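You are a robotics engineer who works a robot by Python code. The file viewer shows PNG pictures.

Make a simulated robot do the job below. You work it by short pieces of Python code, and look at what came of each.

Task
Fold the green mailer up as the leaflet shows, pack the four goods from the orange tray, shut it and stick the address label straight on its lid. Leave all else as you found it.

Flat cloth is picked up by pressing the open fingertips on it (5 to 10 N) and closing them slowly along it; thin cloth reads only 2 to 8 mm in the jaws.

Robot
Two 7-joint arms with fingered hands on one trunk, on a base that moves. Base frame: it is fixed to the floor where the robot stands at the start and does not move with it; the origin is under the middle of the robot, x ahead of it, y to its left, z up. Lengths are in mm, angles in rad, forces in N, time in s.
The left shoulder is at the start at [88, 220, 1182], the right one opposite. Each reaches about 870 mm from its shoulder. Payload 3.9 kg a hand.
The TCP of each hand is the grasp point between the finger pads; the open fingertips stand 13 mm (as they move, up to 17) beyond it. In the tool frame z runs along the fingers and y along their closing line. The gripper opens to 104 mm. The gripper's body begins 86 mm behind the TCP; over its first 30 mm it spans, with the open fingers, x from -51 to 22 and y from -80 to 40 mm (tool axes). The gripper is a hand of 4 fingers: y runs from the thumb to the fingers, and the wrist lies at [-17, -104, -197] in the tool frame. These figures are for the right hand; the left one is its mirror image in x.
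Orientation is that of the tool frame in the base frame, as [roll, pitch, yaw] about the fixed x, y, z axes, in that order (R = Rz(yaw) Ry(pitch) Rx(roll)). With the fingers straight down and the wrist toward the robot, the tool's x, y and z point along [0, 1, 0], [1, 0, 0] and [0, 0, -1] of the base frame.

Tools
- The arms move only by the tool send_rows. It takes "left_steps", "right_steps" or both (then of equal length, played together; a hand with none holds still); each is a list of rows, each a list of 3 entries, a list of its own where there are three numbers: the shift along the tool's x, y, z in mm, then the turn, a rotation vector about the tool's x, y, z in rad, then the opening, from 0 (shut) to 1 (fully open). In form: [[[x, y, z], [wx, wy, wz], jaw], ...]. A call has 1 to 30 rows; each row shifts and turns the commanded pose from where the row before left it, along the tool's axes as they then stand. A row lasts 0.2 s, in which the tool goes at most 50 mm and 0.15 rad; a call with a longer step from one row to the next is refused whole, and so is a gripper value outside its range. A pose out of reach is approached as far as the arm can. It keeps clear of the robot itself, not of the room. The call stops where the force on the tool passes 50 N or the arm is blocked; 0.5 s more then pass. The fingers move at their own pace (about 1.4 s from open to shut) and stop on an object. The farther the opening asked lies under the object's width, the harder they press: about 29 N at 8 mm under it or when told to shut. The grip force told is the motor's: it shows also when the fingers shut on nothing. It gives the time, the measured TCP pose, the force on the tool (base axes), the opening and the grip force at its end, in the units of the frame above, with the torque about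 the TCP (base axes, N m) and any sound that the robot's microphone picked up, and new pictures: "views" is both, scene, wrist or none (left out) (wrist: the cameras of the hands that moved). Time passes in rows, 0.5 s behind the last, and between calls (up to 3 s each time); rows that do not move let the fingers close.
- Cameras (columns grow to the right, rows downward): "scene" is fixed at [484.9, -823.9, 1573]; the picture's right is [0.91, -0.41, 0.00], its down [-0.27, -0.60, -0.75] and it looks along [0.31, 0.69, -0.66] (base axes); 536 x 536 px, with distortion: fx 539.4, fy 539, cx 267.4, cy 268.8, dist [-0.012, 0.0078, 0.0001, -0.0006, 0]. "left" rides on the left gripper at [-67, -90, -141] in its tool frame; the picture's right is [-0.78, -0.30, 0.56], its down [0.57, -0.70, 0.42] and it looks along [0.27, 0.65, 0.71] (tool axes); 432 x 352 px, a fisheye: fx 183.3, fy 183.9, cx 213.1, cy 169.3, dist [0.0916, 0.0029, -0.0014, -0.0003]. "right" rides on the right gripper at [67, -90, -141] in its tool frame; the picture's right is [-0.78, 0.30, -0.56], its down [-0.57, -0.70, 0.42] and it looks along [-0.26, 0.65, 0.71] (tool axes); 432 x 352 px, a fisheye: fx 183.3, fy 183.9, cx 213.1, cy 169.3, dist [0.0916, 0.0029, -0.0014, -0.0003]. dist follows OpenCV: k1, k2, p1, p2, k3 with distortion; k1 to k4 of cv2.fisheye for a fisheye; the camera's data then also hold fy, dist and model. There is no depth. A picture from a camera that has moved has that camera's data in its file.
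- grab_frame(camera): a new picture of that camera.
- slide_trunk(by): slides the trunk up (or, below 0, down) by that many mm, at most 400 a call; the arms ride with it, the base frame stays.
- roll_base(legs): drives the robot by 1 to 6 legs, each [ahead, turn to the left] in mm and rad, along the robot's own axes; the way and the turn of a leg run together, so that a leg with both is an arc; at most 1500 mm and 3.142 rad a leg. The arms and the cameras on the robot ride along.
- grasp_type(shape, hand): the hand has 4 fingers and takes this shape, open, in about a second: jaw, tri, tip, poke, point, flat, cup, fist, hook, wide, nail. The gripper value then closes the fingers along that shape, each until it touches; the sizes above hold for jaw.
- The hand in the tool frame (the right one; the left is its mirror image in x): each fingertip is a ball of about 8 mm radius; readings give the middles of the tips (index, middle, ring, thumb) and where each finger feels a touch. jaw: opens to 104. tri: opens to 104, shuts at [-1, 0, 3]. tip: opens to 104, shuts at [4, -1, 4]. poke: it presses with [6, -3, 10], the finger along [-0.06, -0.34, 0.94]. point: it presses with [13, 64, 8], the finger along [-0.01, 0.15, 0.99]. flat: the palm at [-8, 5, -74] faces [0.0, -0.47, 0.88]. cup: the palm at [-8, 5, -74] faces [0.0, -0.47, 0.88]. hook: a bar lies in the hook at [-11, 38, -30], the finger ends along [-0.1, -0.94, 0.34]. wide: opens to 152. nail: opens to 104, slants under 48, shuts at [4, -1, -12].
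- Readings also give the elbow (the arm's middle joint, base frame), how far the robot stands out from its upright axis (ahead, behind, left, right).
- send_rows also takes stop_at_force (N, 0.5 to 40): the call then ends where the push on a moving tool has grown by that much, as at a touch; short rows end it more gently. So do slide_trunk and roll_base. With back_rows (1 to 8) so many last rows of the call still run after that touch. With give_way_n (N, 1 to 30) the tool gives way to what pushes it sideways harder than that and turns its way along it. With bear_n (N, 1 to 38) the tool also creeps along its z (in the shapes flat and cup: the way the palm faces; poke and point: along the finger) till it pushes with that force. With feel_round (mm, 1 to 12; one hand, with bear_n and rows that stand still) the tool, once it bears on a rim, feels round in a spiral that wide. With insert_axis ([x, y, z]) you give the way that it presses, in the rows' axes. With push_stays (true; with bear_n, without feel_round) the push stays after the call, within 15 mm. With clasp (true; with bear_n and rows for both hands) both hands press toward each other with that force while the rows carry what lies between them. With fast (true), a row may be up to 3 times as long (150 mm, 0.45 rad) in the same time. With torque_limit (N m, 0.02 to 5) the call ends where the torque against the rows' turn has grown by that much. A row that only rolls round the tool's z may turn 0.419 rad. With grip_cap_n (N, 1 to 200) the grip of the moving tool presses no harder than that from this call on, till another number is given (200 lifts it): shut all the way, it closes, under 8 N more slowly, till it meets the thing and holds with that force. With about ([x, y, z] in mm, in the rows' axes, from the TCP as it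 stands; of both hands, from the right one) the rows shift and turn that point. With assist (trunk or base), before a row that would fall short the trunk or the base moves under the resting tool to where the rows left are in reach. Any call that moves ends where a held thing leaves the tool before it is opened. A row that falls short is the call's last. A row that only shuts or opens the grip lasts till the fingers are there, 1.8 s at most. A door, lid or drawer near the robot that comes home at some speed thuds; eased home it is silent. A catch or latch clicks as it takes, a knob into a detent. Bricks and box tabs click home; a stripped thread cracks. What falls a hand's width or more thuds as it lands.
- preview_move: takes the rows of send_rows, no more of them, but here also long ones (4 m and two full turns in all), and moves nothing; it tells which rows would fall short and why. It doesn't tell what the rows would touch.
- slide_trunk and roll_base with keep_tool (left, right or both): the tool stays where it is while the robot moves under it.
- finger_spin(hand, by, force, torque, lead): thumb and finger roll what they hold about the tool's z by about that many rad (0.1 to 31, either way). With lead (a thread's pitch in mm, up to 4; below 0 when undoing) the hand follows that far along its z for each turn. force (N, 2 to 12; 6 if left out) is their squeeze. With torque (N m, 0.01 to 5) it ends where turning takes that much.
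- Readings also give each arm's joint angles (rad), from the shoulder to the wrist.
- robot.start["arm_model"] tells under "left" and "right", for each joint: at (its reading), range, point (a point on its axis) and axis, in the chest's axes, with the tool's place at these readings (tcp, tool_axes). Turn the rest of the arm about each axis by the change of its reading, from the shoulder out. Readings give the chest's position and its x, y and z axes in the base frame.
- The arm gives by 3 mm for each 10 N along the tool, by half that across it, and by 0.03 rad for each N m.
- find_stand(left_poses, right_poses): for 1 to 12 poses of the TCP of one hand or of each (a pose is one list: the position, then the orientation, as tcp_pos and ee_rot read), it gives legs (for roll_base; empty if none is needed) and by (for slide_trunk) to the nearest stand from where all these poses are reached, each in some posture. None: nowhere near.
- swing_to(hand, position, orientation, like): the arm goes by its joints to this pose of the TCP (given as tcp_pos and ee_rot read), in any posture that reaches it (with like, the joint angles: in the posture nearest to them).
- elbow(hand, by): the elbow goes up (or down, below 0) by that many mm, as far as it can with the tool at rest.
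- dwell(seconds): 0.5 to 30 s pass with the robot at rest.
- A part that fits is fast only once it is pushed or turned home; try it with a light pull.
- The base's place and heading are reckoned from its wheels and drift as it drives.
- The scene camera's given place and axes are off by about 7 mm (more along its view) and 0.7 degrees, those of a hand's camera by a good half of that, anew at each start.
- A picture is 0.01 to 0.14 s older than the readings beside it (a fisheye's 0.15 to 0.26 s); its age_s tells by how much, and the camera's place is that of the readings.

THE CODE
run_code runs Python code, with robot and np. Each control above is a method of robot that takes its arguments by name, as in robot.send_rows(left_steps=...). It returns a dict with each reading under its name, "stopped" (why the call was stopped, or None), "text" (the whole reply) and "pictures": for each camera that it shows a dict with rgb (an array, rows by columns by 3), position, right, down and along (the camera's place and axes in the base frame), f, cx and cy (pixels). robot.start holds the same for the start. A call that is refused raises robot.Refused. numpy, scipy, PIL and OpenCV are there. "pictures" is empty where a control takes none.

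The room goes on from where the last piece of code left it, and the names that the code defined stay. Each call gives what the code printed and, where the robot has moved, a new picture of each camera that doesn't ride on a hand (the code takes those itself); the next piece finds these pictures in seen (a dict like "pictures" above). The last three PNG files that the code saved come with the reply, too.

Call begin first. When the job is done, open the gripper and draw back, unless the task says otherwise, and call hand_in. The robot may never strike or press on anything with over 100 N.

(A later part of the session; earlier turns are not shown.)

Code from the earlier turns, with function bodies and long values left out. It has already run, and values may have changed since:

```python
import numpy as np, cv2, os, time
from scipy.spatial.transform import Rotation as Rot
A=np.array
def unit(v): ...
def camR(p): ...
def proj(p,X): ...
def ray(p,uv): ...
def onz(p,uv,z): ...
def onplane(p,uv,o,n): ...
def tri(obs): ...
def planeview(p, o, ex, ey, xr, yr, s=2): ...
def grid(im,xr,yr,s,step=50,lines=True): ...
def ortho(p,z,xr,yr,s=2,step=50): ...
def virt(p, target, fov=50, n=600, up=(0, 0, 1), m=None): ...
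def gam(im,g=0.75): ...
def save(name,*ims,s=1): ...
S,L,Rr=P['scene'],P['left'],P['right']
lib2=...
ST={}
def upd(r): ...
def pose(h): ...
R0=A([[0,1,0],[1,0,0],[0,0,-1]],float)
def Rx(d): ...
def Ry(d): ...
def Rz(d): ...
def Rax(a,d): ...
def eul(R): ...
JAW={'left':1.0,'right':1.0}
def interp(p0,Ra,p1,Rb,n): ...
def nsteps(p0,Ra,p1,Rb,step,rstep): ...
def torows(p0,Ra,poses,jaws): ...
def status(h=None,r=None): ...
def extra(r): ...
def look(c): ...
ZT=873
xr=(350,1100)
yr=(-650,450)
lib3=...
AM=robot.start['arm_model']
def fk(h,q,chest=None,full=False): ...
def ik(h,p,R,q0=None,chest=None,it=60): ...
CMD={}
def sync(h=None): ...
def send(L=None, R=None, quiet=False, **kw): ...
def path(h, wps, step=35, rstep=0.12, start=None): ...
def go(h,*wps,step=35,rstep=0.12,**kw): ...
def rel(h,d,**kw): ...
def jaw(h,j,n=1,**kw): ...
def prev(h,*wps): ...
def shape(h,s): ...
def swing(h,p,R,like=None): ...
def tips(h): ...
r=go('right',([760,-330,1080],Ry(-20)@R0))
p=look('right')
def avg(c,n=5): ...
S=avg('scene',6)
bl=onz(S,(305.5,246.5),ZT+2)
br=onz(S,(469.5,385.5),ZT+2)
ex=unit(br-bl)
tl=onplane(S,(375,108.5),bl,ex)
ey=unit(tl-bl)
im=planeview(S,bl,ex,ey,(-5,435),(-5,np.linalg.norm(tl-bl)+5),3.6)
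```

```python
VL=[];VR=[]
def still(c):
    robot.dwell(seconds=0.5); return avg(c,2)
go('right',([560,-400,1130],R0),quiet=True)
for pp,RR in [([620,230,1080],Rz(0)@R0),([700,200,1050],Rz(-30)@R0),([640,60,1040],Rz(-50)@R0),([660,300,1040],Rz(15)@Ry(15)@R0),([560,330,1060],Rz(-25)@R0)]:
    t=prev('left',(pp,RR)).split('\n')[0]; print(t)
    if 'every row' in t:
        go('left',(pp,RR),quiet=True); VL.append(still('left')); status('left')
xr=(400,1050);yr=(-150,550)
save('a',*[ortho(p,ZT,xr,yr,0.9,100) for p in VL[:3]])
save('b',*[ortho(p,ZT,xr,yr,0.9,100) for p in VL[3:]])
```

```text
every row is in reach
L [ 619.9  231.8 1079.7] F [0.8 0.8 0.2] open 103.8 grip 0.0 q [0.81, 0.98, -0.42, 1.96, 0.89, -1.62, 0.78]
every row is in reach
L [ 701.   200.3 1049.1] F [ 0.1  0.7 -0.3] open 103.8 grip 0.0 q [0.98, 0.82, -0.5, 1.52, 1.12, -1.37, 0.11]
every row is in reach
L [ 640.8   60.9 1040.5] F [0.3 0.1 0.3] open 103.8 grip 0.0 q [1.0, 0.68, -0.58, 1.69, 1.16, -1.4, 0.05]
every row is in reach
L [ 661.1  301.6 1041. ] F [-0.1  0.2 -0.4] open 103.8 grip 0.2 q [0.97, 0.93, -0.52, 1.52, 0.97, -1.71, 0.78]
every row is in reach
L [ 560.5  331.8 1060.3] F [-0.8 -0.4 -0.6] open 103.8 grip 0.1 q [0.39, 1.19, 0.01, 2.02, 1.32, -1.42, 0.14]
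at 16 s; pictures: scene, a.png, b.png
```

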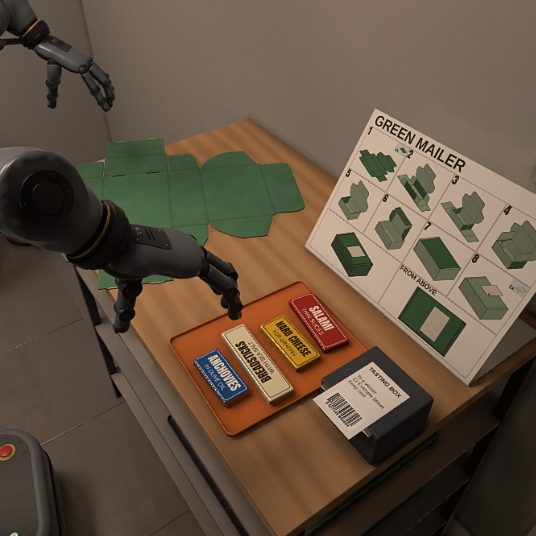

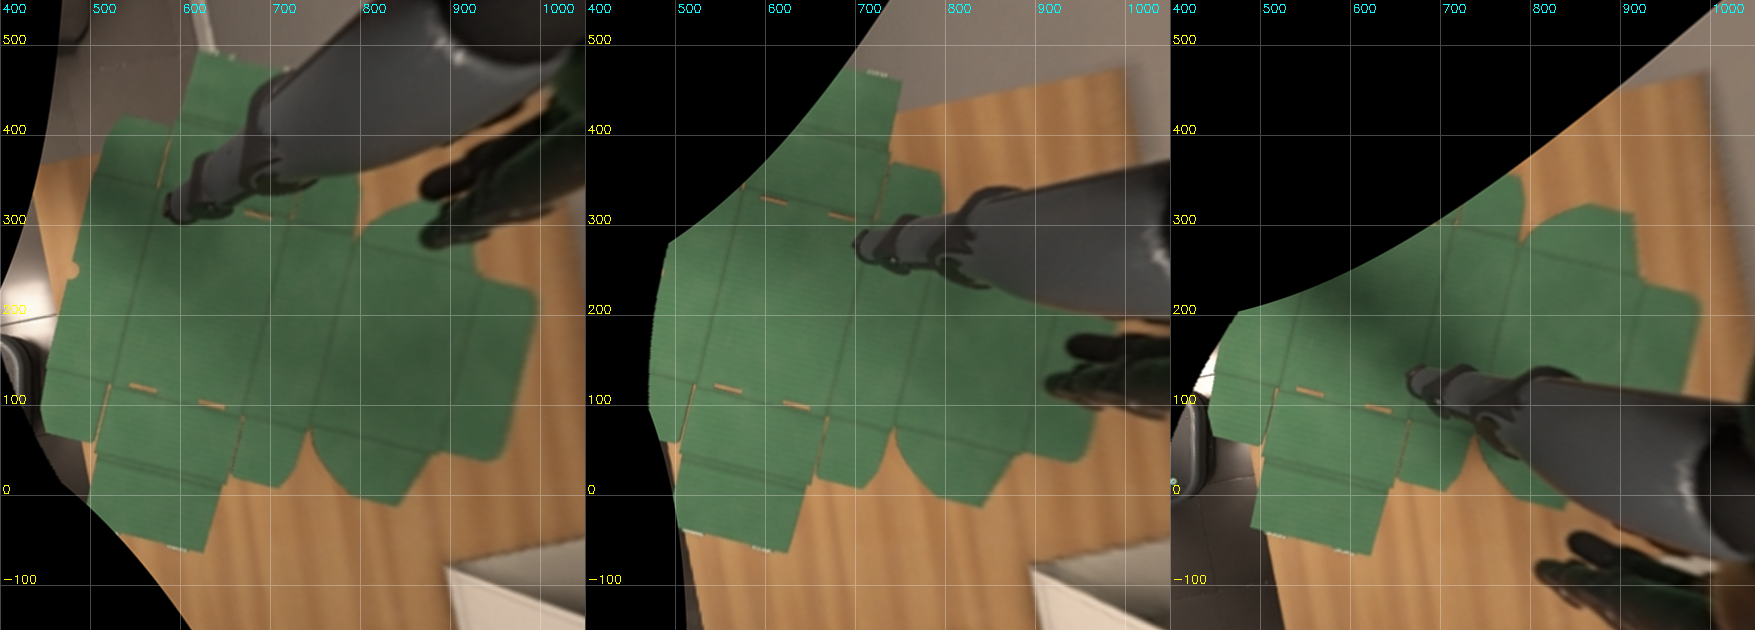

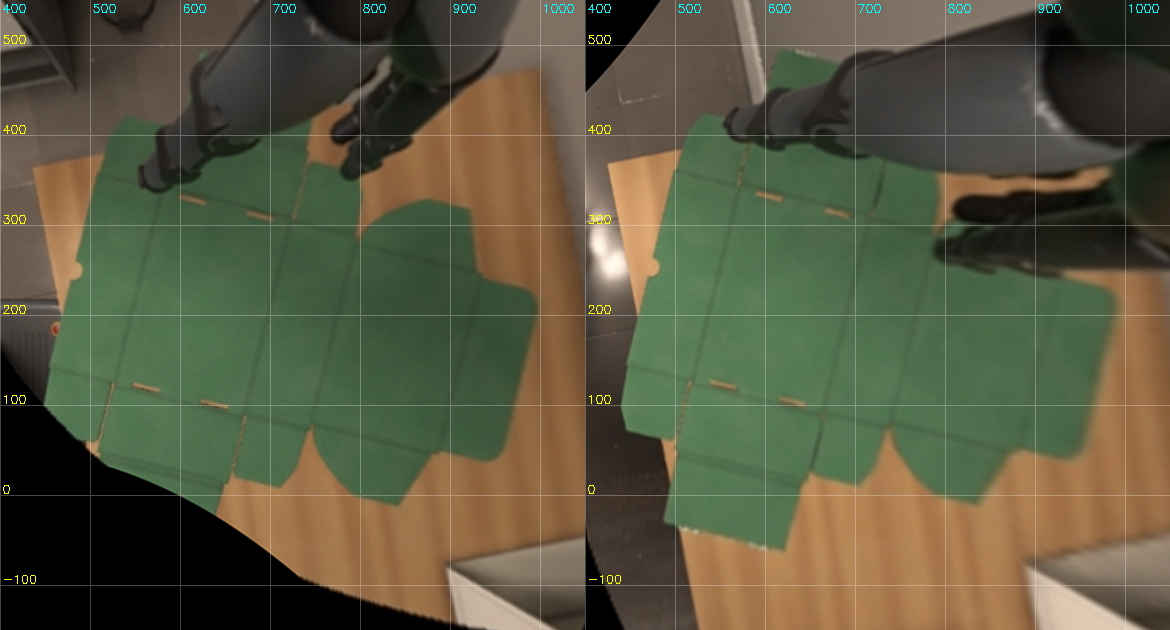

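```python
go('left',([520,430,1150],R0),quiet=True)
go('right',([680,-90,1000],R0,0.0),quiet=True); jaw('right',0.0)
print(ST['right_fingertips'])
go('right',([680,-90,910],R0),quiet=True)
r=go('right',([680,-90,865],R0),step=2,stop_at_force=3); status('right'); print(tips('right')); print(r['text'])
r=upd(robot.dwell(seconds=1)); status('right'); print(tips('right'))
go('right',([680,-90,1000],R0,1.0),quiet=True)
for pp,RR in [([640,0,1060],Rz(30)@R0),([700,100,1050],Rz(50)@R0),([620,140,1040],Rz(20)@R0),([680,-60,1040],Rz(0)@Ry(10)@R0),([600,60,1020],Rz(70)@R0)]:
    t=prev('right',(pp,RR)).split('\n')[0]; print(t)
    if 'every row' in t:
        go('right',(pp,RR),quiet=True); VR.append(still('right')); status('right')
go('right',([500,-420,1100],R0),quiet=True)
S=avg('scene',4)
save('a',*[ortho(p,ZT,xr,yr,0.55,100) for p in VR])
```

```text
>> right joints allow a turn about the tool's z of: [1.745, -1.92] | left_mean force: [-0.39, -0.06, -0.11] | right_mean force: [0.03, 0.11, -0.4]
[[7.0, 6.5, 5.0], [-10.7, 8.3, 4.7], [-30.3, 7.2, 0.3], [-0.7, -15.0, 3.7]]
  ! right off by 7.1 mm 0.003 rad
  STOP: stopped in row 22 (right hand): the force on the tool changed by as much as was asked; the commanded pose now lies on the row's line, as far along as the tool got
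  >> right joints allow a turn about the tool's z of: [1.571, -1.745] | stopped in row 22 (right hand): the force on the tool changed by as much as was asked; the commanded pose now lies on the row's line, as far along as the tool got
R [679.8 -90.1 872.1] F [ 0.3 -0.4  0.5] open 0.2 grip 29.4 q [0.99, 0.72, -1.12, 1.58, 0.62, -1.17, 1.14]
[[ 683.3  -82.8  867.6]
 [ 682.5 -101.3  869. ]
 [ 683.2 -120.2  872.1]
 [ 677.8  -91.3  871.6]]
t: 27.3
left_tcp_pos: [522.4, 431.3, 1150.3]
left_ee_rot: [-3.137, 0.002, 1.571]
left_contact_force: [-0.1, -0.4, -0.2]
left_wrist_torque: [0.02, 0.01, -0.01]
left_opening: 103.8
left_grip_force: 0.1
left_shape: jaw
left_fingertips: [[-11.8, 59.3, 2.8], [10.9, 60.6, 3.5], [35.1, 60.6, -0.1], [0.5, -59.7, 0.8]]
left_joint angles: [0.3, 1.353, 0.304, 1.984, 1.323, -1.616, 0.417]
left_elbow: [144.9, 505.0, 1132.3]
right_tcp_pos: [679.8, -90.1, 872.1]
right_ee_rot: [-3.139, 0.001, 1.572]
right_contact_force: [0.3, -0.4, 0.5]
right_wrist_torque: [0.02, -0.01, 0.0]
right_opening: 0.2
right_grip_force: 29.4
right_shape: jaw
right_fingertips: [[7.3, 3.5, 4.5], [-11.2, 2.7, 3.1], [-30.1, 3.4, 0.0], [-1.2, -2.0, 0.5]]
right_joint angles: [0.991, 0.719, -1.117, 1.578, 0.623, -1.169, 1.14]
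right_elbow: [323.0, -351.4, 1075.3]
right joints allow a turn about the tool's z of: [1.571, -1.745]
trunk travel left (down, up): [-624.0, 316.0]
robot x, y, heading: [-0.4, -1.0, -0.002]
stands out: [726.0, 235.0, 575.0, 422.0]
chest position: [-1.0, 0.5, 1171.5]
chest axes: [[1.0, 0.0, 0.0], [0.0, 1.0, -0.0001], [0.0, 0.0001, 1.0]]
stopped in row 22 (right hand): the force on the tool changed by as much as was asked; the commanded pose now lies on the row's line, as far along as the tool got
R [679.4 -89.6 872.1] F [-1.5  0.1  0.4] open 0.2 grip 29.2 q [0.99, 0.72, -1.12, 1.58, 0.62, -1.17, 1.14]
[[ 682.9  -82.3  867.6]
 [ 682.1 -100.8  869. ]
 [ 682.9 -119.7  872.1]
 [ 677.4  -90.8  871.6]]
every row is in reach
R [ 639.8    1.6 1060.3] F [0.3 0.  0.1] open 101.5 grip 0.0 q [1.25, 0.73, -0.92, 1.73, 1.06, -1.31, 0.66]
every row is in reach
R [ 699.9  102.8 1049.8] F [ 0.1 -0.4 -0.1] open 101.5 grip 0.0 q [1.46, 0.34, -0.95, 1.07, 1.27, -1.15, 0.09]
every row is in reach
R [ 620.3  143.2 1039.7] F [-0.3  0.5 -0.3] open 101.5 grip 0.1 q [1.41, 0.35, -1.09, 1.49, 0.87, -1.39, 1.02]
every row is in reach
R [ 679.6  -59.2 1040.4] F [ 0.   0.8 -0.3] open 101.5 grip 0.1 q [1.34, 0.67, -0.97, 1.47, 1.05, -1.53, 0.98]
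every row is in reach
R [ 600.2   61.5 1020.8] F [-0.1  1.1  0.3] open 101.5 grip 0.1 q [1.21, 0.6, -0.87, 1.62, 1.39, -1.22, -0.09]
at 45 s; pictures: scene, a.png
```

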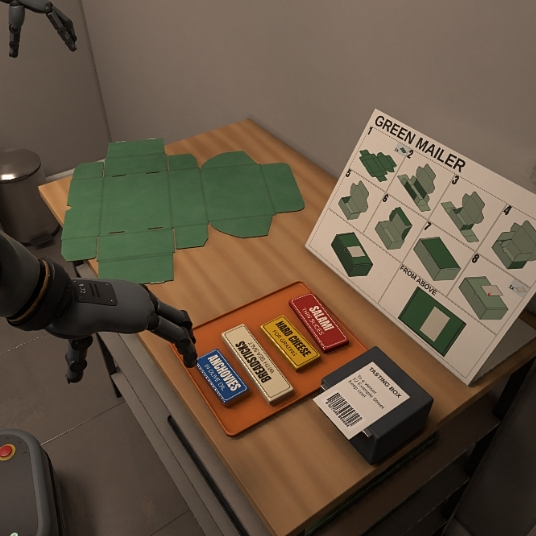

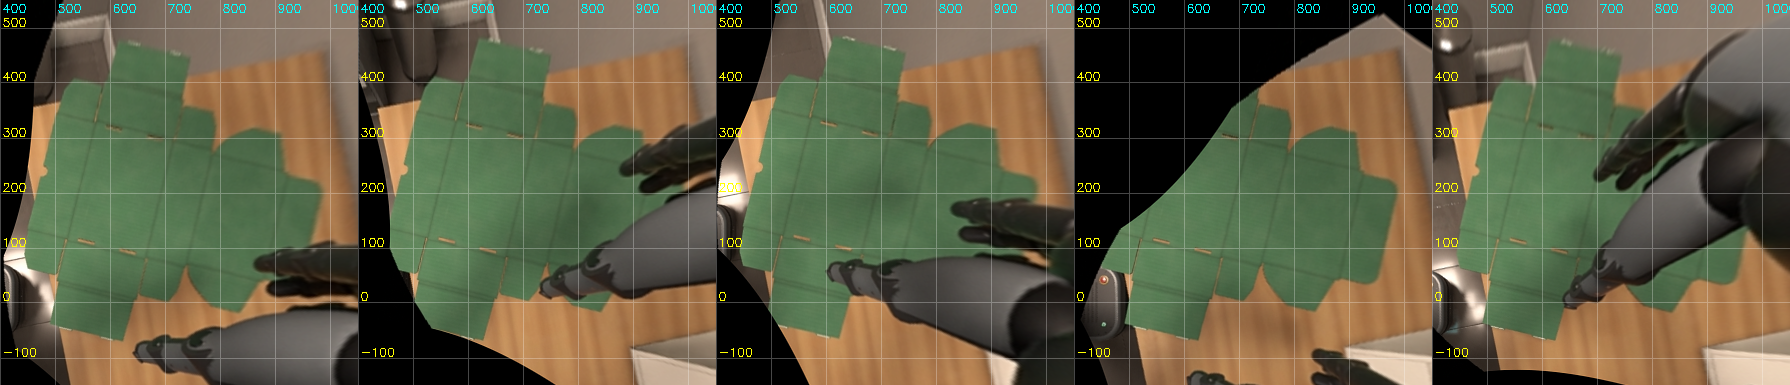

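```python
from scipy.optimize import least_squares
ZT=860; ZB=862
xr=(400,1050);yr=(-150,550)
def gmap(im):
    f=im.astype(np.float32)+4; return np.clip((f[...,1]-f[...,0])/(f[...,1]+f[...,0]),-0.12,0.12)
views=[('scene',S)]+[('left',p) for p in VL+[L]]+[('right',p) for p in VR+[Rr]]
ors=[planeview(p,[0,0,ZB],[1,0,0],[0,1,0],xr,yr,2) for c,p in views]
ref=gmap(ors[0])
fs=cv2.goodFeaturesToTrack(cv2.GaussianBlur(ref,(0,0),3),60,0.04,40,blockSize=15)[:,0]
mask=cv2.dilate((ref>0.08).astype(np.uint8),np.ones((25,25)))
fs=[f for f in fs.astype(int) if mask[f[1],f[0]] and 80<f[0]<1220 and 80<f[1]<1320]
obs=[]
for j,f in enumerate(fs):
    w=28;s_=50
    T=ref[f[1]-w:f[1]+w+1,f[0]-w:f[0]+w+1]
    for i,o in enumerate(ors):
        G=gmap(o)[f[1]-w-s_:f[1]+w+s_+1,f[0]-w-s_:f[0]+w+s_+1]
        m=cv2.matchTemplate(G,T,cv2.TM_CCOEFF_NORMED); _,mx,_,loc=cv2.minMaxLoc(m)
        u=f[0]+loc[0]-s_; v=f[1]+loc[1]-s_
        if mx>0.8 and o[v-w:v+w,u-w:u+w].sum(2).min()>60:
            obs.append((i,j,proj(views[i][1],[xr[0]+u/2,yr[1]-v/2,ZB])[0]))
print(len(fs),len(obs))
def corr(p,x):
    q=dict(p); Rc=camR(p); q['position']=p['position']+Rc@x[:3]; Rn=Rc@Rot.from_rotvec(x[3:6]).as_matrix()
    q['right'],q['down'],q['along']=Rn.T; return q
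ci={'scene':0,'left':1,'right':2}
X0=A([[xr[0]+f[0]/2,yr[1]-f[1]/2] for f in fs])
def res(x,freez=False):
    cs=[corr(p,x[6*ci[c]:6*ci[c]+6]) for c,p in views]; z=x[18] if freez else ZB; X=x[19:].reshape(-1,2)
    r=[proj(cs[i],[*X[j],z])[0]-uv for i,j,uv in obs]
    pr=np.r_[x[:3]/7,x[3:6]/0.012,x[6:9]/3,x[9:12]/0.007,x[12:15]/3,x[15:18]/0.007,(x[18]-ZB)/30]
    return np.r_[np.ravel(r)/0.6,pr]
for fz in (True,False):
    sol=least_squares(res,np.r_[np.zeros(18),ZB,X0.ravel()],loss='soft_l1',args=(fz,),x_scale='jac',max_nfev=25)
    x=sol.x; print('z',x[18],'med',np.median(np.abs(sol.fun[:-19]))*0.6)
    for c in ci: print(c,x[6*ci[c]:6*ci[c]+3],np.round(np.degrees(x[6*ci[c]+3:6*ci[c]+6]),2).tolist())
CAL={c:x[6*ci[c]:6*ci[c]+6] for c in ci}
e=sol.fun[:-19].reshape(-1,2)*0.6
print([np.round(np.median(np.linalg.norm(e[[k for k,o in enumerate(obs) if o[0]==i]],axis=1)),2) for i in range(len(views))])
```

```text
31 88
z 859.7607405043256 med 0.3284646012564707
scene [-11.2  -3.4   2.6] [-0.27, 0.43, 0.75]
left [0.2 0.1 0.5] [-0.36, -0.15, 0.21]
right [ 1.3 -2.4  0.8] [-0.15, -0.36, 0.37]
z 862.0 med 0.346963123793671
scene [-3.6 -1.3  5.4] [-0.08, 0.05, 0.71]
left [-0.9 -0.6 -1.2] [-0.35, -0.19, 0.17]
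right [ 2.4 -2.9 -0.8] [-0.09, -0.33, 0.35]
[np.float64(0.0), np.float64(0.87), np.float64(2.51), np.float64(0.23), np.float64(1.7), np.float64(0.5), np.float64(0.58), np.float64(0.57), np.float64(2.04), np.float64(1.37), np.float64(2.11), np.float64(0.95), np.float64(6.96)]
at 45 s; pictures: none, as the robot has not moved
```

```python
def cal(c,p): return corr(p,CAL[c])
def see(c,n=1):
    return cal(c,avg(c,n))
V=[cal(c,p) for c,p in views]
# blank frame: u = along width to the right (seen from the front), v = toward the lid
BO=A([622.,212.,ZB]); th=-13.5
def frame(th): return Rz(th)@A([0,-1,0.]),Rz(th)@A([1,0,0.])
eu,ev=frame(th)
ur=(-290,290);vr=(-170,390)
st=np.stack([planeview(p,BO,eu,ev,ur,vr,2.4) for p in V[1:6]+V[7:12]]).astype(np.float32)
gm=np.stack([gmap(s) for s in st]); ok=(st.sum(-1)>170)&(np.abs(gm)>0.09)
wt=ok[...,None]+1e-3
mos=((st*wt).sum(0)/wt.sum(0)).astype(np.uint8)
save('a',grid(np.clip((mos.astype(float)-30)*2,0,255).astype(np.uint8),ur,vr,2.4,50))
```

```text
at 45 s; pictures: a.png
```

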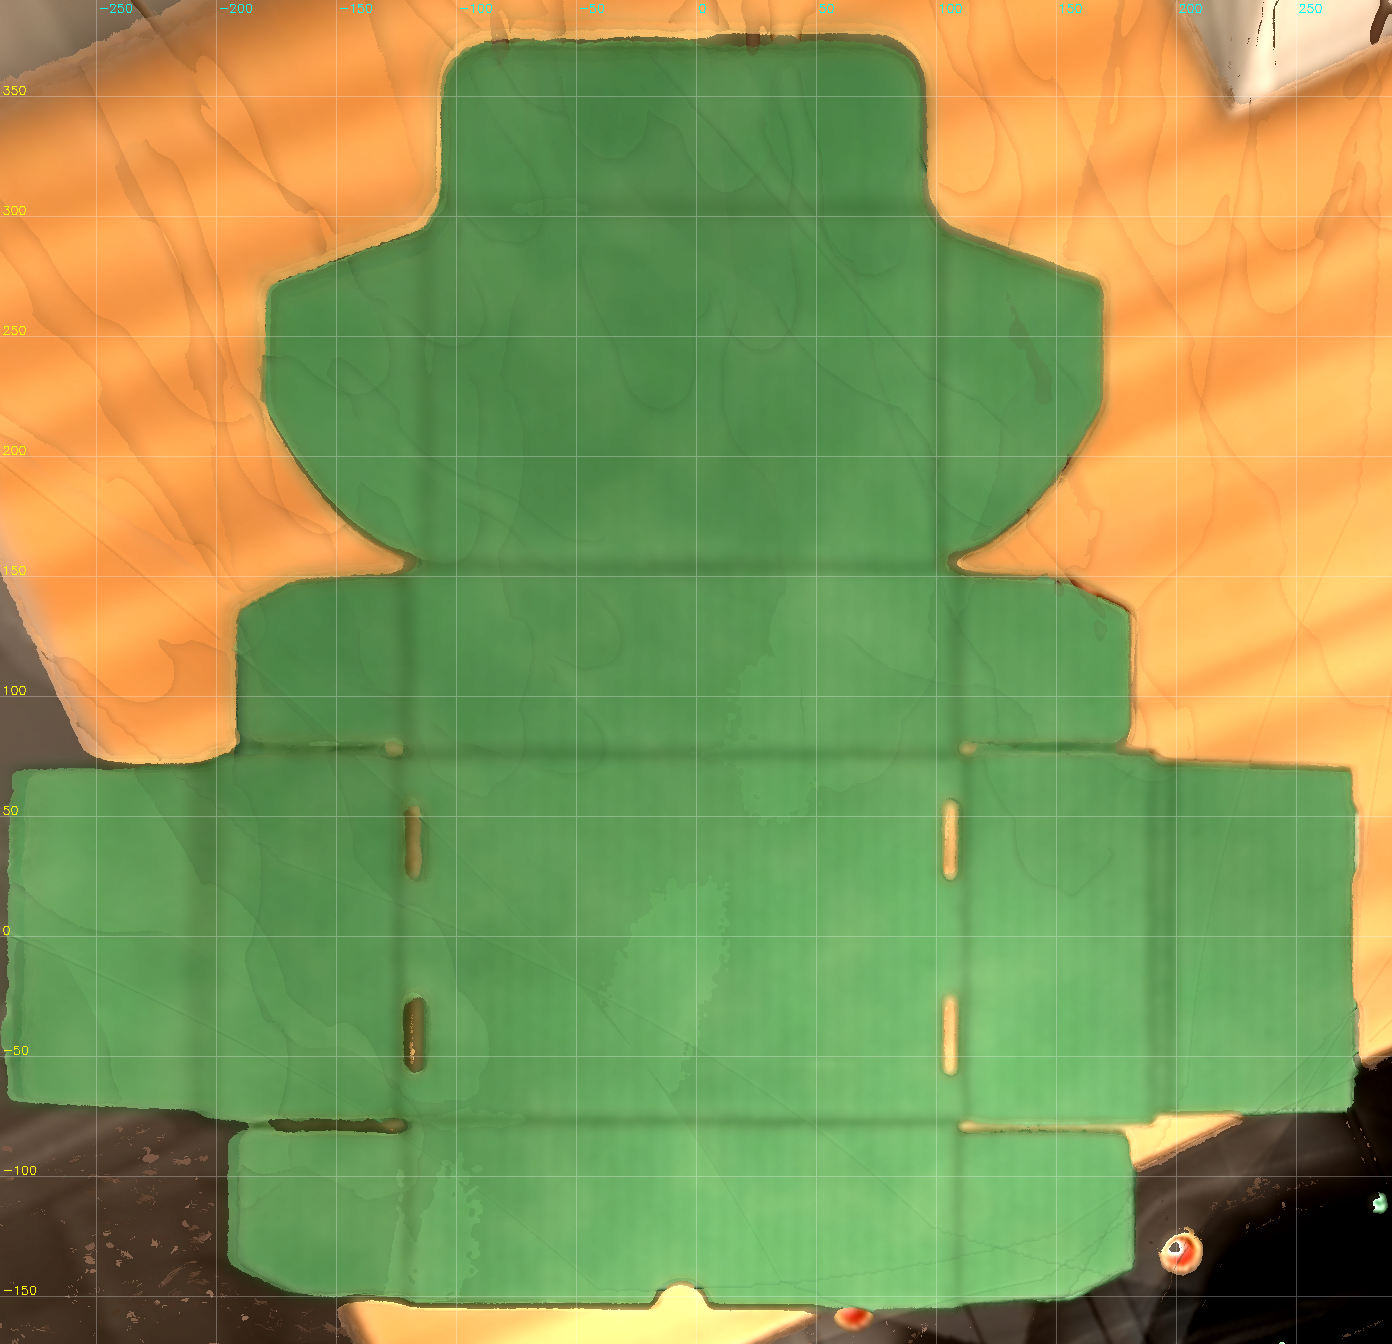

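```python
BO=BO+eu*(-5.8)+ev*(-0.5)
go('right',([380,-520,1050],R0),quiet=True)
pp=A([620,-120,1180.]); d=unit(pp-S['position']); ytool=unit(A([1,0,0])-d*d[0]); RR=np.stack([d,ytool,np.cross(d,ytool)],1)
print(prev('left',(pp,RR)))
go('left',(pp,RR)); status('left')
ims=[];SH={}
for s,j in [('jaw',1),('jaw',0),('point',1),('poke',1),('hook',1),('flat',1),('nail',0.2),('tip',0),('wide',1)]:
    if ST['left_shape']!=s: shape('left',s)
    if j!=1: jaw('left',j,quiet=True)
    robot.dwell(seconds=0.8)
    p=see('scene',1); tp,tR=pose('left'); SH[s,j]=ST['left_fingertips']; print(s,j,ST['left_fingertips'])
    im=planeview(p,tp,tR[:,1],-tR[:,2],(-170,130),(-40,260),1.9)
    im=grid(gam(im,0.55),(-170,130),(-40,260),1.9,50); cv2.putText(im,f'{s} {j}',(380,50),0,0.8,(255,255,255),2); ims.append(im)
save('a',np.vstack([np.hstack(ims[i:i+3]) for i in (0,3,6)]))
```

```text
every row is in reach
left fingertips at the last pose, as now bent (base frame): [[677.0, -140.0, 1189.0], [682.0, -121.0, 1177.0], [686.0, -98.0, 1169.0], [562.0, -112.0, 1175.0]]
  >> left joints allow a turn about the tool's z of: [1.92, -1.571]
L [ 620.  -120.4 1181.4] F [ 0.5 -0.7  0.3] open 103.8 grip 0.1 q [1.34, 0.49, -0.74, 1.67, 0.95, -1.35, 1.27]
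jaw 1 [[-11.8, 59.3, 2.8], [10.9, 60.6, 3.5], [35.1, 60.6, -0.1], [0.5, -59.7, 0.8]]
jaw 0 [[-6.5, 3.9, 3.6], [10.6, 3.8, 3.9], [29.6, 4.0, -0.1], [-0.2, -7.7, 2.8]]
point 1 [[-12.8, 66.5, -2.0], [10.4, -7.4, -51.2], [29.8, -10.0, -57.4], [-20.1, 32.0, -25.9]]
poke 1 [[-6.6, -1.5, 2.4], [11.0, -3.0, -40.5], [30.6, -6.9, -48.1], [-16.9, 2.2, -34.7]]
hook 1 [[-9.9, 34.8, -15.3], [10.7, 38.1, -9.1], [33.8, 34.1, -13.1], [-49.4, 48.7, -41.9]]
flat 1 [[-16.5, 92.8, -21.1], [11.6, 101.4, -14.9], [38.1, 90.8, -16.9], [-42.3, 54.8, -45.7]]
nail 0.2 [[-8.6, 17.1, -11.8], [11.5, -2.3, -45.7], [30.0, -8.8, -54.4], [-1.4, -19.5, -12.8]]
tip 0 [[-7.5, 2.2, 4.3], [10.8, -3.4, -46.9], [30.1, -7.6, -55.3], [2.0, -6.5, 1.7]]
wide 1 [[-13.8, 78.2, -10.6], [11.5, 78.8, -11.2], [36.8, 73.2, -10.3], [1.7, -78.6, -8.2]]
at 78 s; pictures: scene, a.png
```

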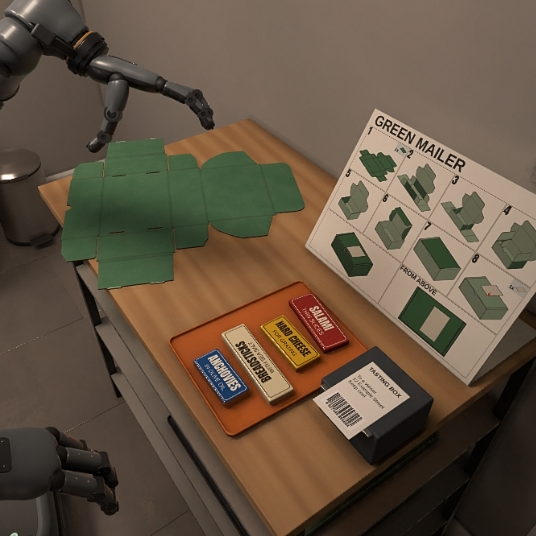

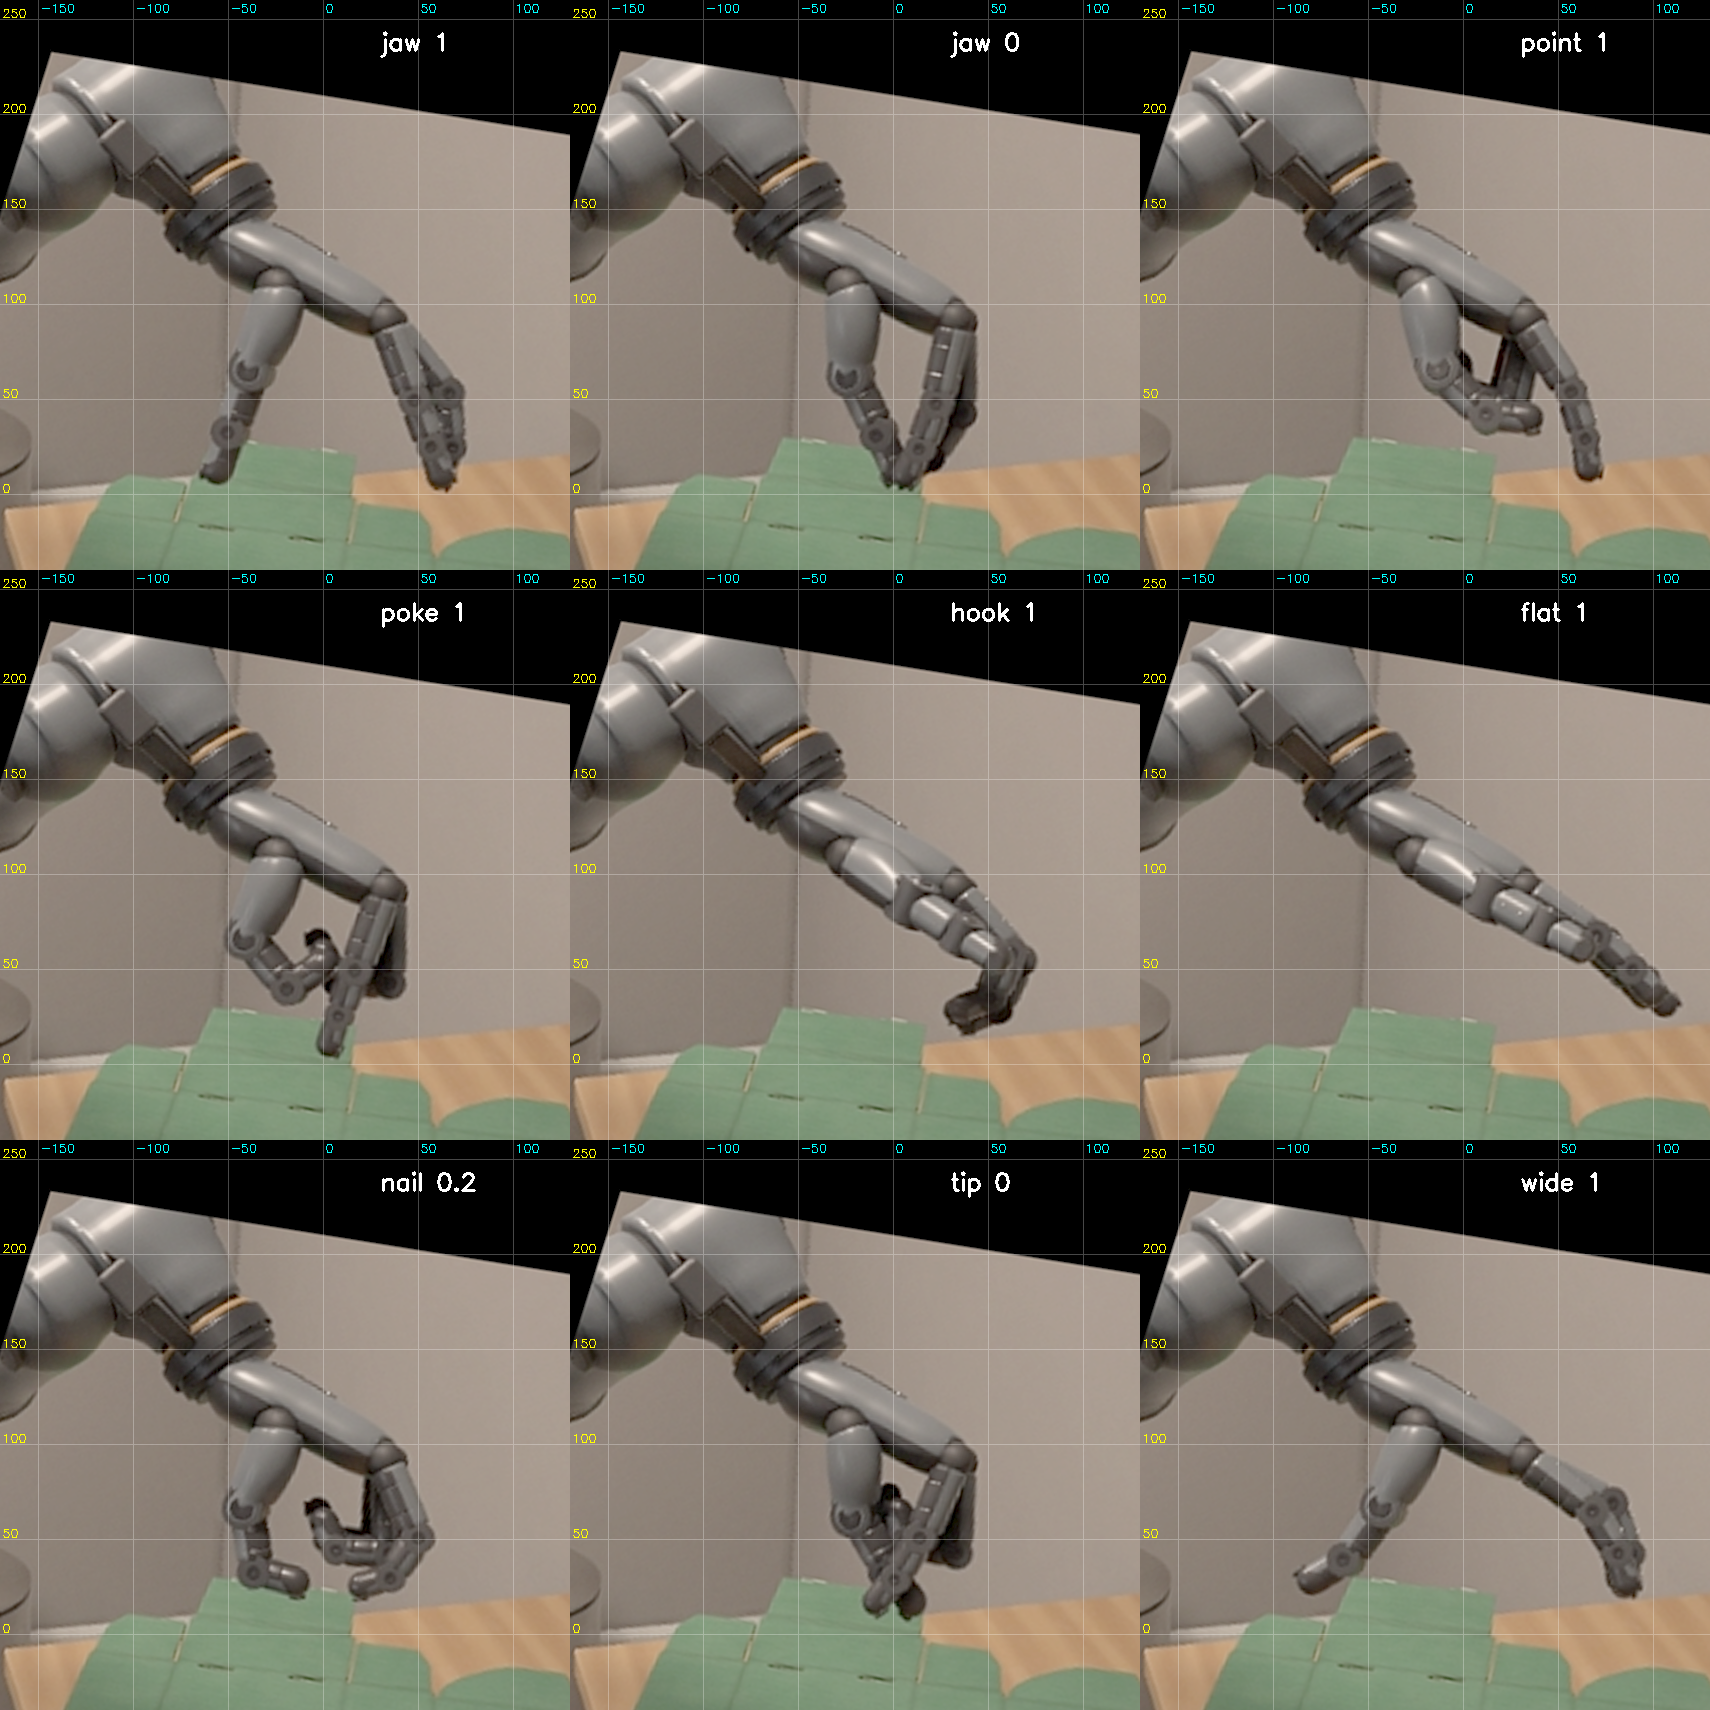

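```python
shape('left','point'); shape('right','point')
FT=[]
def ftobs(h):
    robot.dwell(seconds=0.5); p=avg('scene',1); FT.append((p,tips(h)[0]))
for pp,RR in [([620,-120,1130],Rz(-20)@R0),([600,150,960],Rz(-20)@R0),([450,300,960],Rz(-10)@R0),([700,330,1100],Rz(-10)@R0),([720,50,930],Rz(-20)@R0)]:
    go('left',(pp,RR),quiet=True); ftobs('left')
go('left',([520,430,1100],R0),quiet=True)
for pp,RR in [([450,-420,1050],R0),([520,-120,930],R0),([640,-400,1150],R0)]:
    go('right',(pp,RR),quiet=True); ftobs('right')
go('right',([450,-420,1080],R0),quiet=True)
ims=[]
for p,t in FT:
    uv=proj(cal('scene',p),t)[0]; c=np.round(uv).astype(int); im=gam(np.pad(p['rgb'],((20,20),(20,20),(0,0)))[c[1]:c[1]+40,c[0]:c[0]+40],0.6)
    im=cv2.resize(im,None,fx=10,fy=10,interpolation=cv2.INTER_CUBIC); rad=8*539/np.linalg.norm(t-p['position'])*10
    cv2.circle(im,tuple(((uv-c+20.5)*10).astype(int).tolist()),int(rad),(255,0,0),1); ims.append(im)
save('a',np.vstack([np.hstack(ims[:4]),np.hstack(ims[4:])]))
```

```text
at 103 s; pictures: scene, a.png
```

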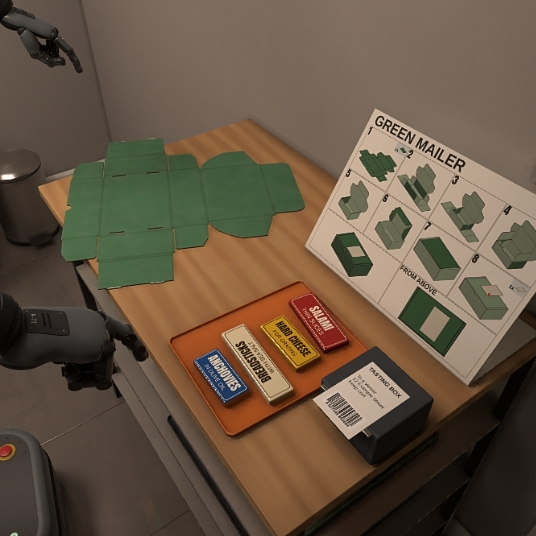

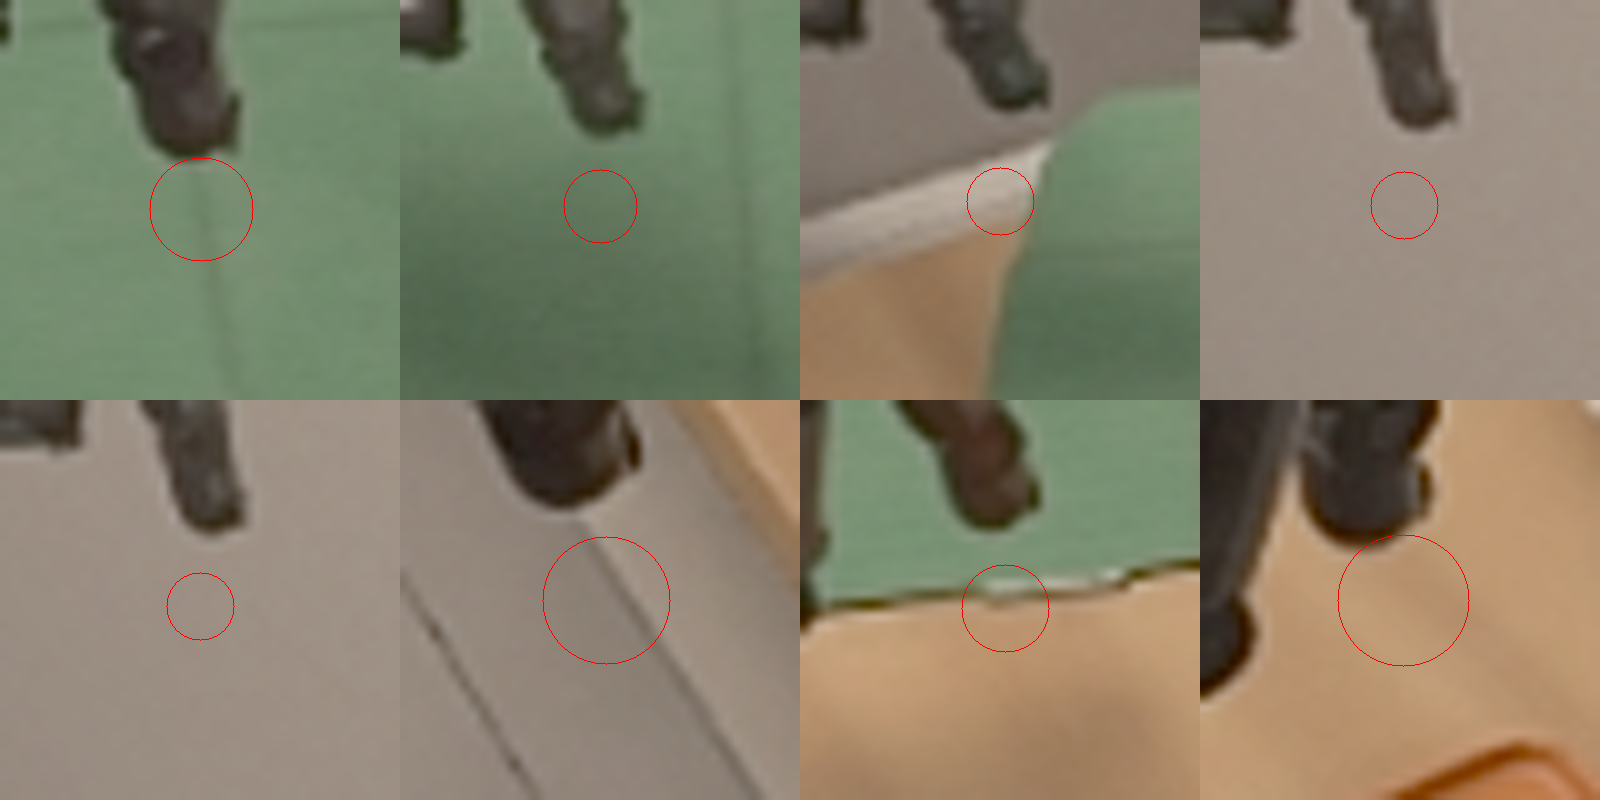

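```python
meas=[(190,108),(603,98),(1011,77),(1417,95),(211,499),(562,450),(990,487),(1364,487)]
FTo=[]
for k,((p,t),m) in enumerate(zip(FT,meas)):
    uv=proj(cal('scene',p),t)[0]; c=np.round(uv)
    FTo.append((t,c-20.5+A([m[0]-400*(k%4),m[1]-400*(k//4)])/10))
S0=FT[0][0]
f=lambda x: np.r_[np.ravel([proj(corr(S0,x),t)[0]-uv for t,uv in FTo])/0.5,x[:3]/8,x[3:]/0.012]
s=least_squares(f,np.zeros(6)); CAL['scene']=s.x; print(s.x[:3],np.degrees(s.x[3:]),s.fun[:16]*.5)
V=[cal(c,p) for c,p in views]
ors=[planeview(p,[0,0,ZB],[1,0,0],[0,1,0],xr,yr,2) for p in V]
G_=[gmap(o) for o in ors]; ref=G_[0]
fs=cv2.goodFeaturesToTrack(cv2.GaussianBlur(ref,(0,0),3),60,0.04,40,blockSize=15)[:,0]
mask=cv2.dilate((ref>0.08).astype(np.uint8),np.ones((25,25)))
fs=[f for f in fs.astype(int) if mask[f[1],f[0]] and 70<f[0]<1230 and 70<f[1]<1330]
obs=[]
for j,f in enumerate(fs):
    w=32;s_=26
    T=ref[f[1]-w:f[1]+w+1,f[0]-w:f[0]+w+1]
    for i,o in enumerate(ors):
        G=G_[i][f[1]-w-s_:f[1]+w+s_+1,f[0]-w-s_:f[0]+w+s_+1]
        m=cv2.matchTemplate(G,T,cv2.TM_CCOEFF_NORMED); _,mx,_,loc=cv2.minMaxLoc(m)
        u=f[0]+loc[0]-s_; v=f[1]+loc[1]-s_
        if mx>0.8 and 0<min(loc) and max(loc)<2*s_ and np.percentile(o[v-w:v+w,u-w:u+w].sum(2),10)>120:
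            obs.append((i,j,proj(V[i],[xr[0]+u/2,yr[1]-v/2,ZB])[0]))
print(len(fs),len(obs))
X0=A([[xr[0]+f[0]/2,yr[1]-f[1]/2] for f in fs])
def res2(x,fz): return np.r_[res(x,fz),np.ravel([proj(corr(S0,x[:6]),t)[0]-uv for t,uv in FTo])/0.3]
for fz in (True,False):
    sol=least_squares(res2,np.r_[CAL['scene'],np.zeros(12),ZB,X0.ravel()],loss='soft_l1',args=(fz,),x_scale='jac',max_nfev=20)
    x=sol.x; print('z',x[18],'med',np.median(np.abs(sol.fun[:-35]))*0.6, sol.fun[-16:]*.3)
    for c in ci: print(c,x[6*ci[c]:6*ci[c]+3],np.round(np.degrees(x[6*ci[c]+3:6*ci[c]+6]),2).tolist())
CAL={c:x[6*ci[c]:6*ci[c]+6] for c in ci}
e=sol.fun[:-35].reshape(-1,2)*0.6
print([round(float(np.median(np.linalg.norm(e[[k for k,o in enumerate(obs) if o[0]==i]],axis=1))),2) for i in range(len(views))])
```

```text
[ 2.7  3.4 -2.4] [-0.9 -0.1 -0.2] [-0.  -0.8 -0.3 -0.3 -0.2  0.2  0.2  0.3  0.3  0.1  0.4  0.1 -0.1  0.1 -0.3  0.3]
35 308
z 862.1807659382522 med 0.20710278148742844 [-0.1 -0.8 -0.4 -0.4 -0.3  0.   0.   0.1  0.2 -0.1  0.6  0.1 -0.  -0.  -0.3  0.3]
scene [ 2.4  2.6 -3.2] [-0.94, -0.05, -0.17]
left [-1.8  1.5  0.1] [-0.13, 0.06, 0.03]
right [ 1.   0.2 -1.8] [0.35, -0.04, 0.59]
z 862.0 med 0.20720639994980417 [-0.1 -0.8 -0.4 -0.5 -0.3  0.   0.   0.1  0.1 -0.2  0.7  0.1 -0.  -0.  -0.3  0.3]
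scene [ 2.4  2.4 -3.3] [-0.95, -0.05, -0.17]
left [-1.7  1.6  0.2] [-0.13, 0.06, 0.02]
right [ 0.9  0.2 -1.7] [0.35, -0.04, 0.59]
[0.28, 0.82, 0.21, 0.3, 0.43, 0.28, 0.26, 0.3, 0.42, 0.35, 0.68, 0.55, 0.26]
at 103 s; pictures: none, as the robot has not moved
```

```python
V=[cal(c,p) for c,p in views]
ur=(-290,290);vr=(-170,390)
st=np.stack([planeview(p,BO,eu,ev,ur,vr,2.0) for p in V[1:6]+V[7:12]]).astype(np.float32)
gm=np.stack([gmap(s) for s in st]); ok=(st.sum(-1)>170)&(np.abs(gm)>0.09)
wt=ok[...,None]+1e-3
mos=((st*wt).sum(0)/wt.sum(0)).astype(np.uint8)
save('a',grid(np.clip((mos.astype(float)-30)*2,0,255).astype(np.uint8),ur,vr,2.0,50))
S=see('scene',2); SCENE0=S
save('b',ortho(S,ZT,(400,1100),(-620,520),0.9,100))
print(BO)
```

```text
[622.9 217.8 862. ]
at 103 s; pictures: a.png, b.png
```

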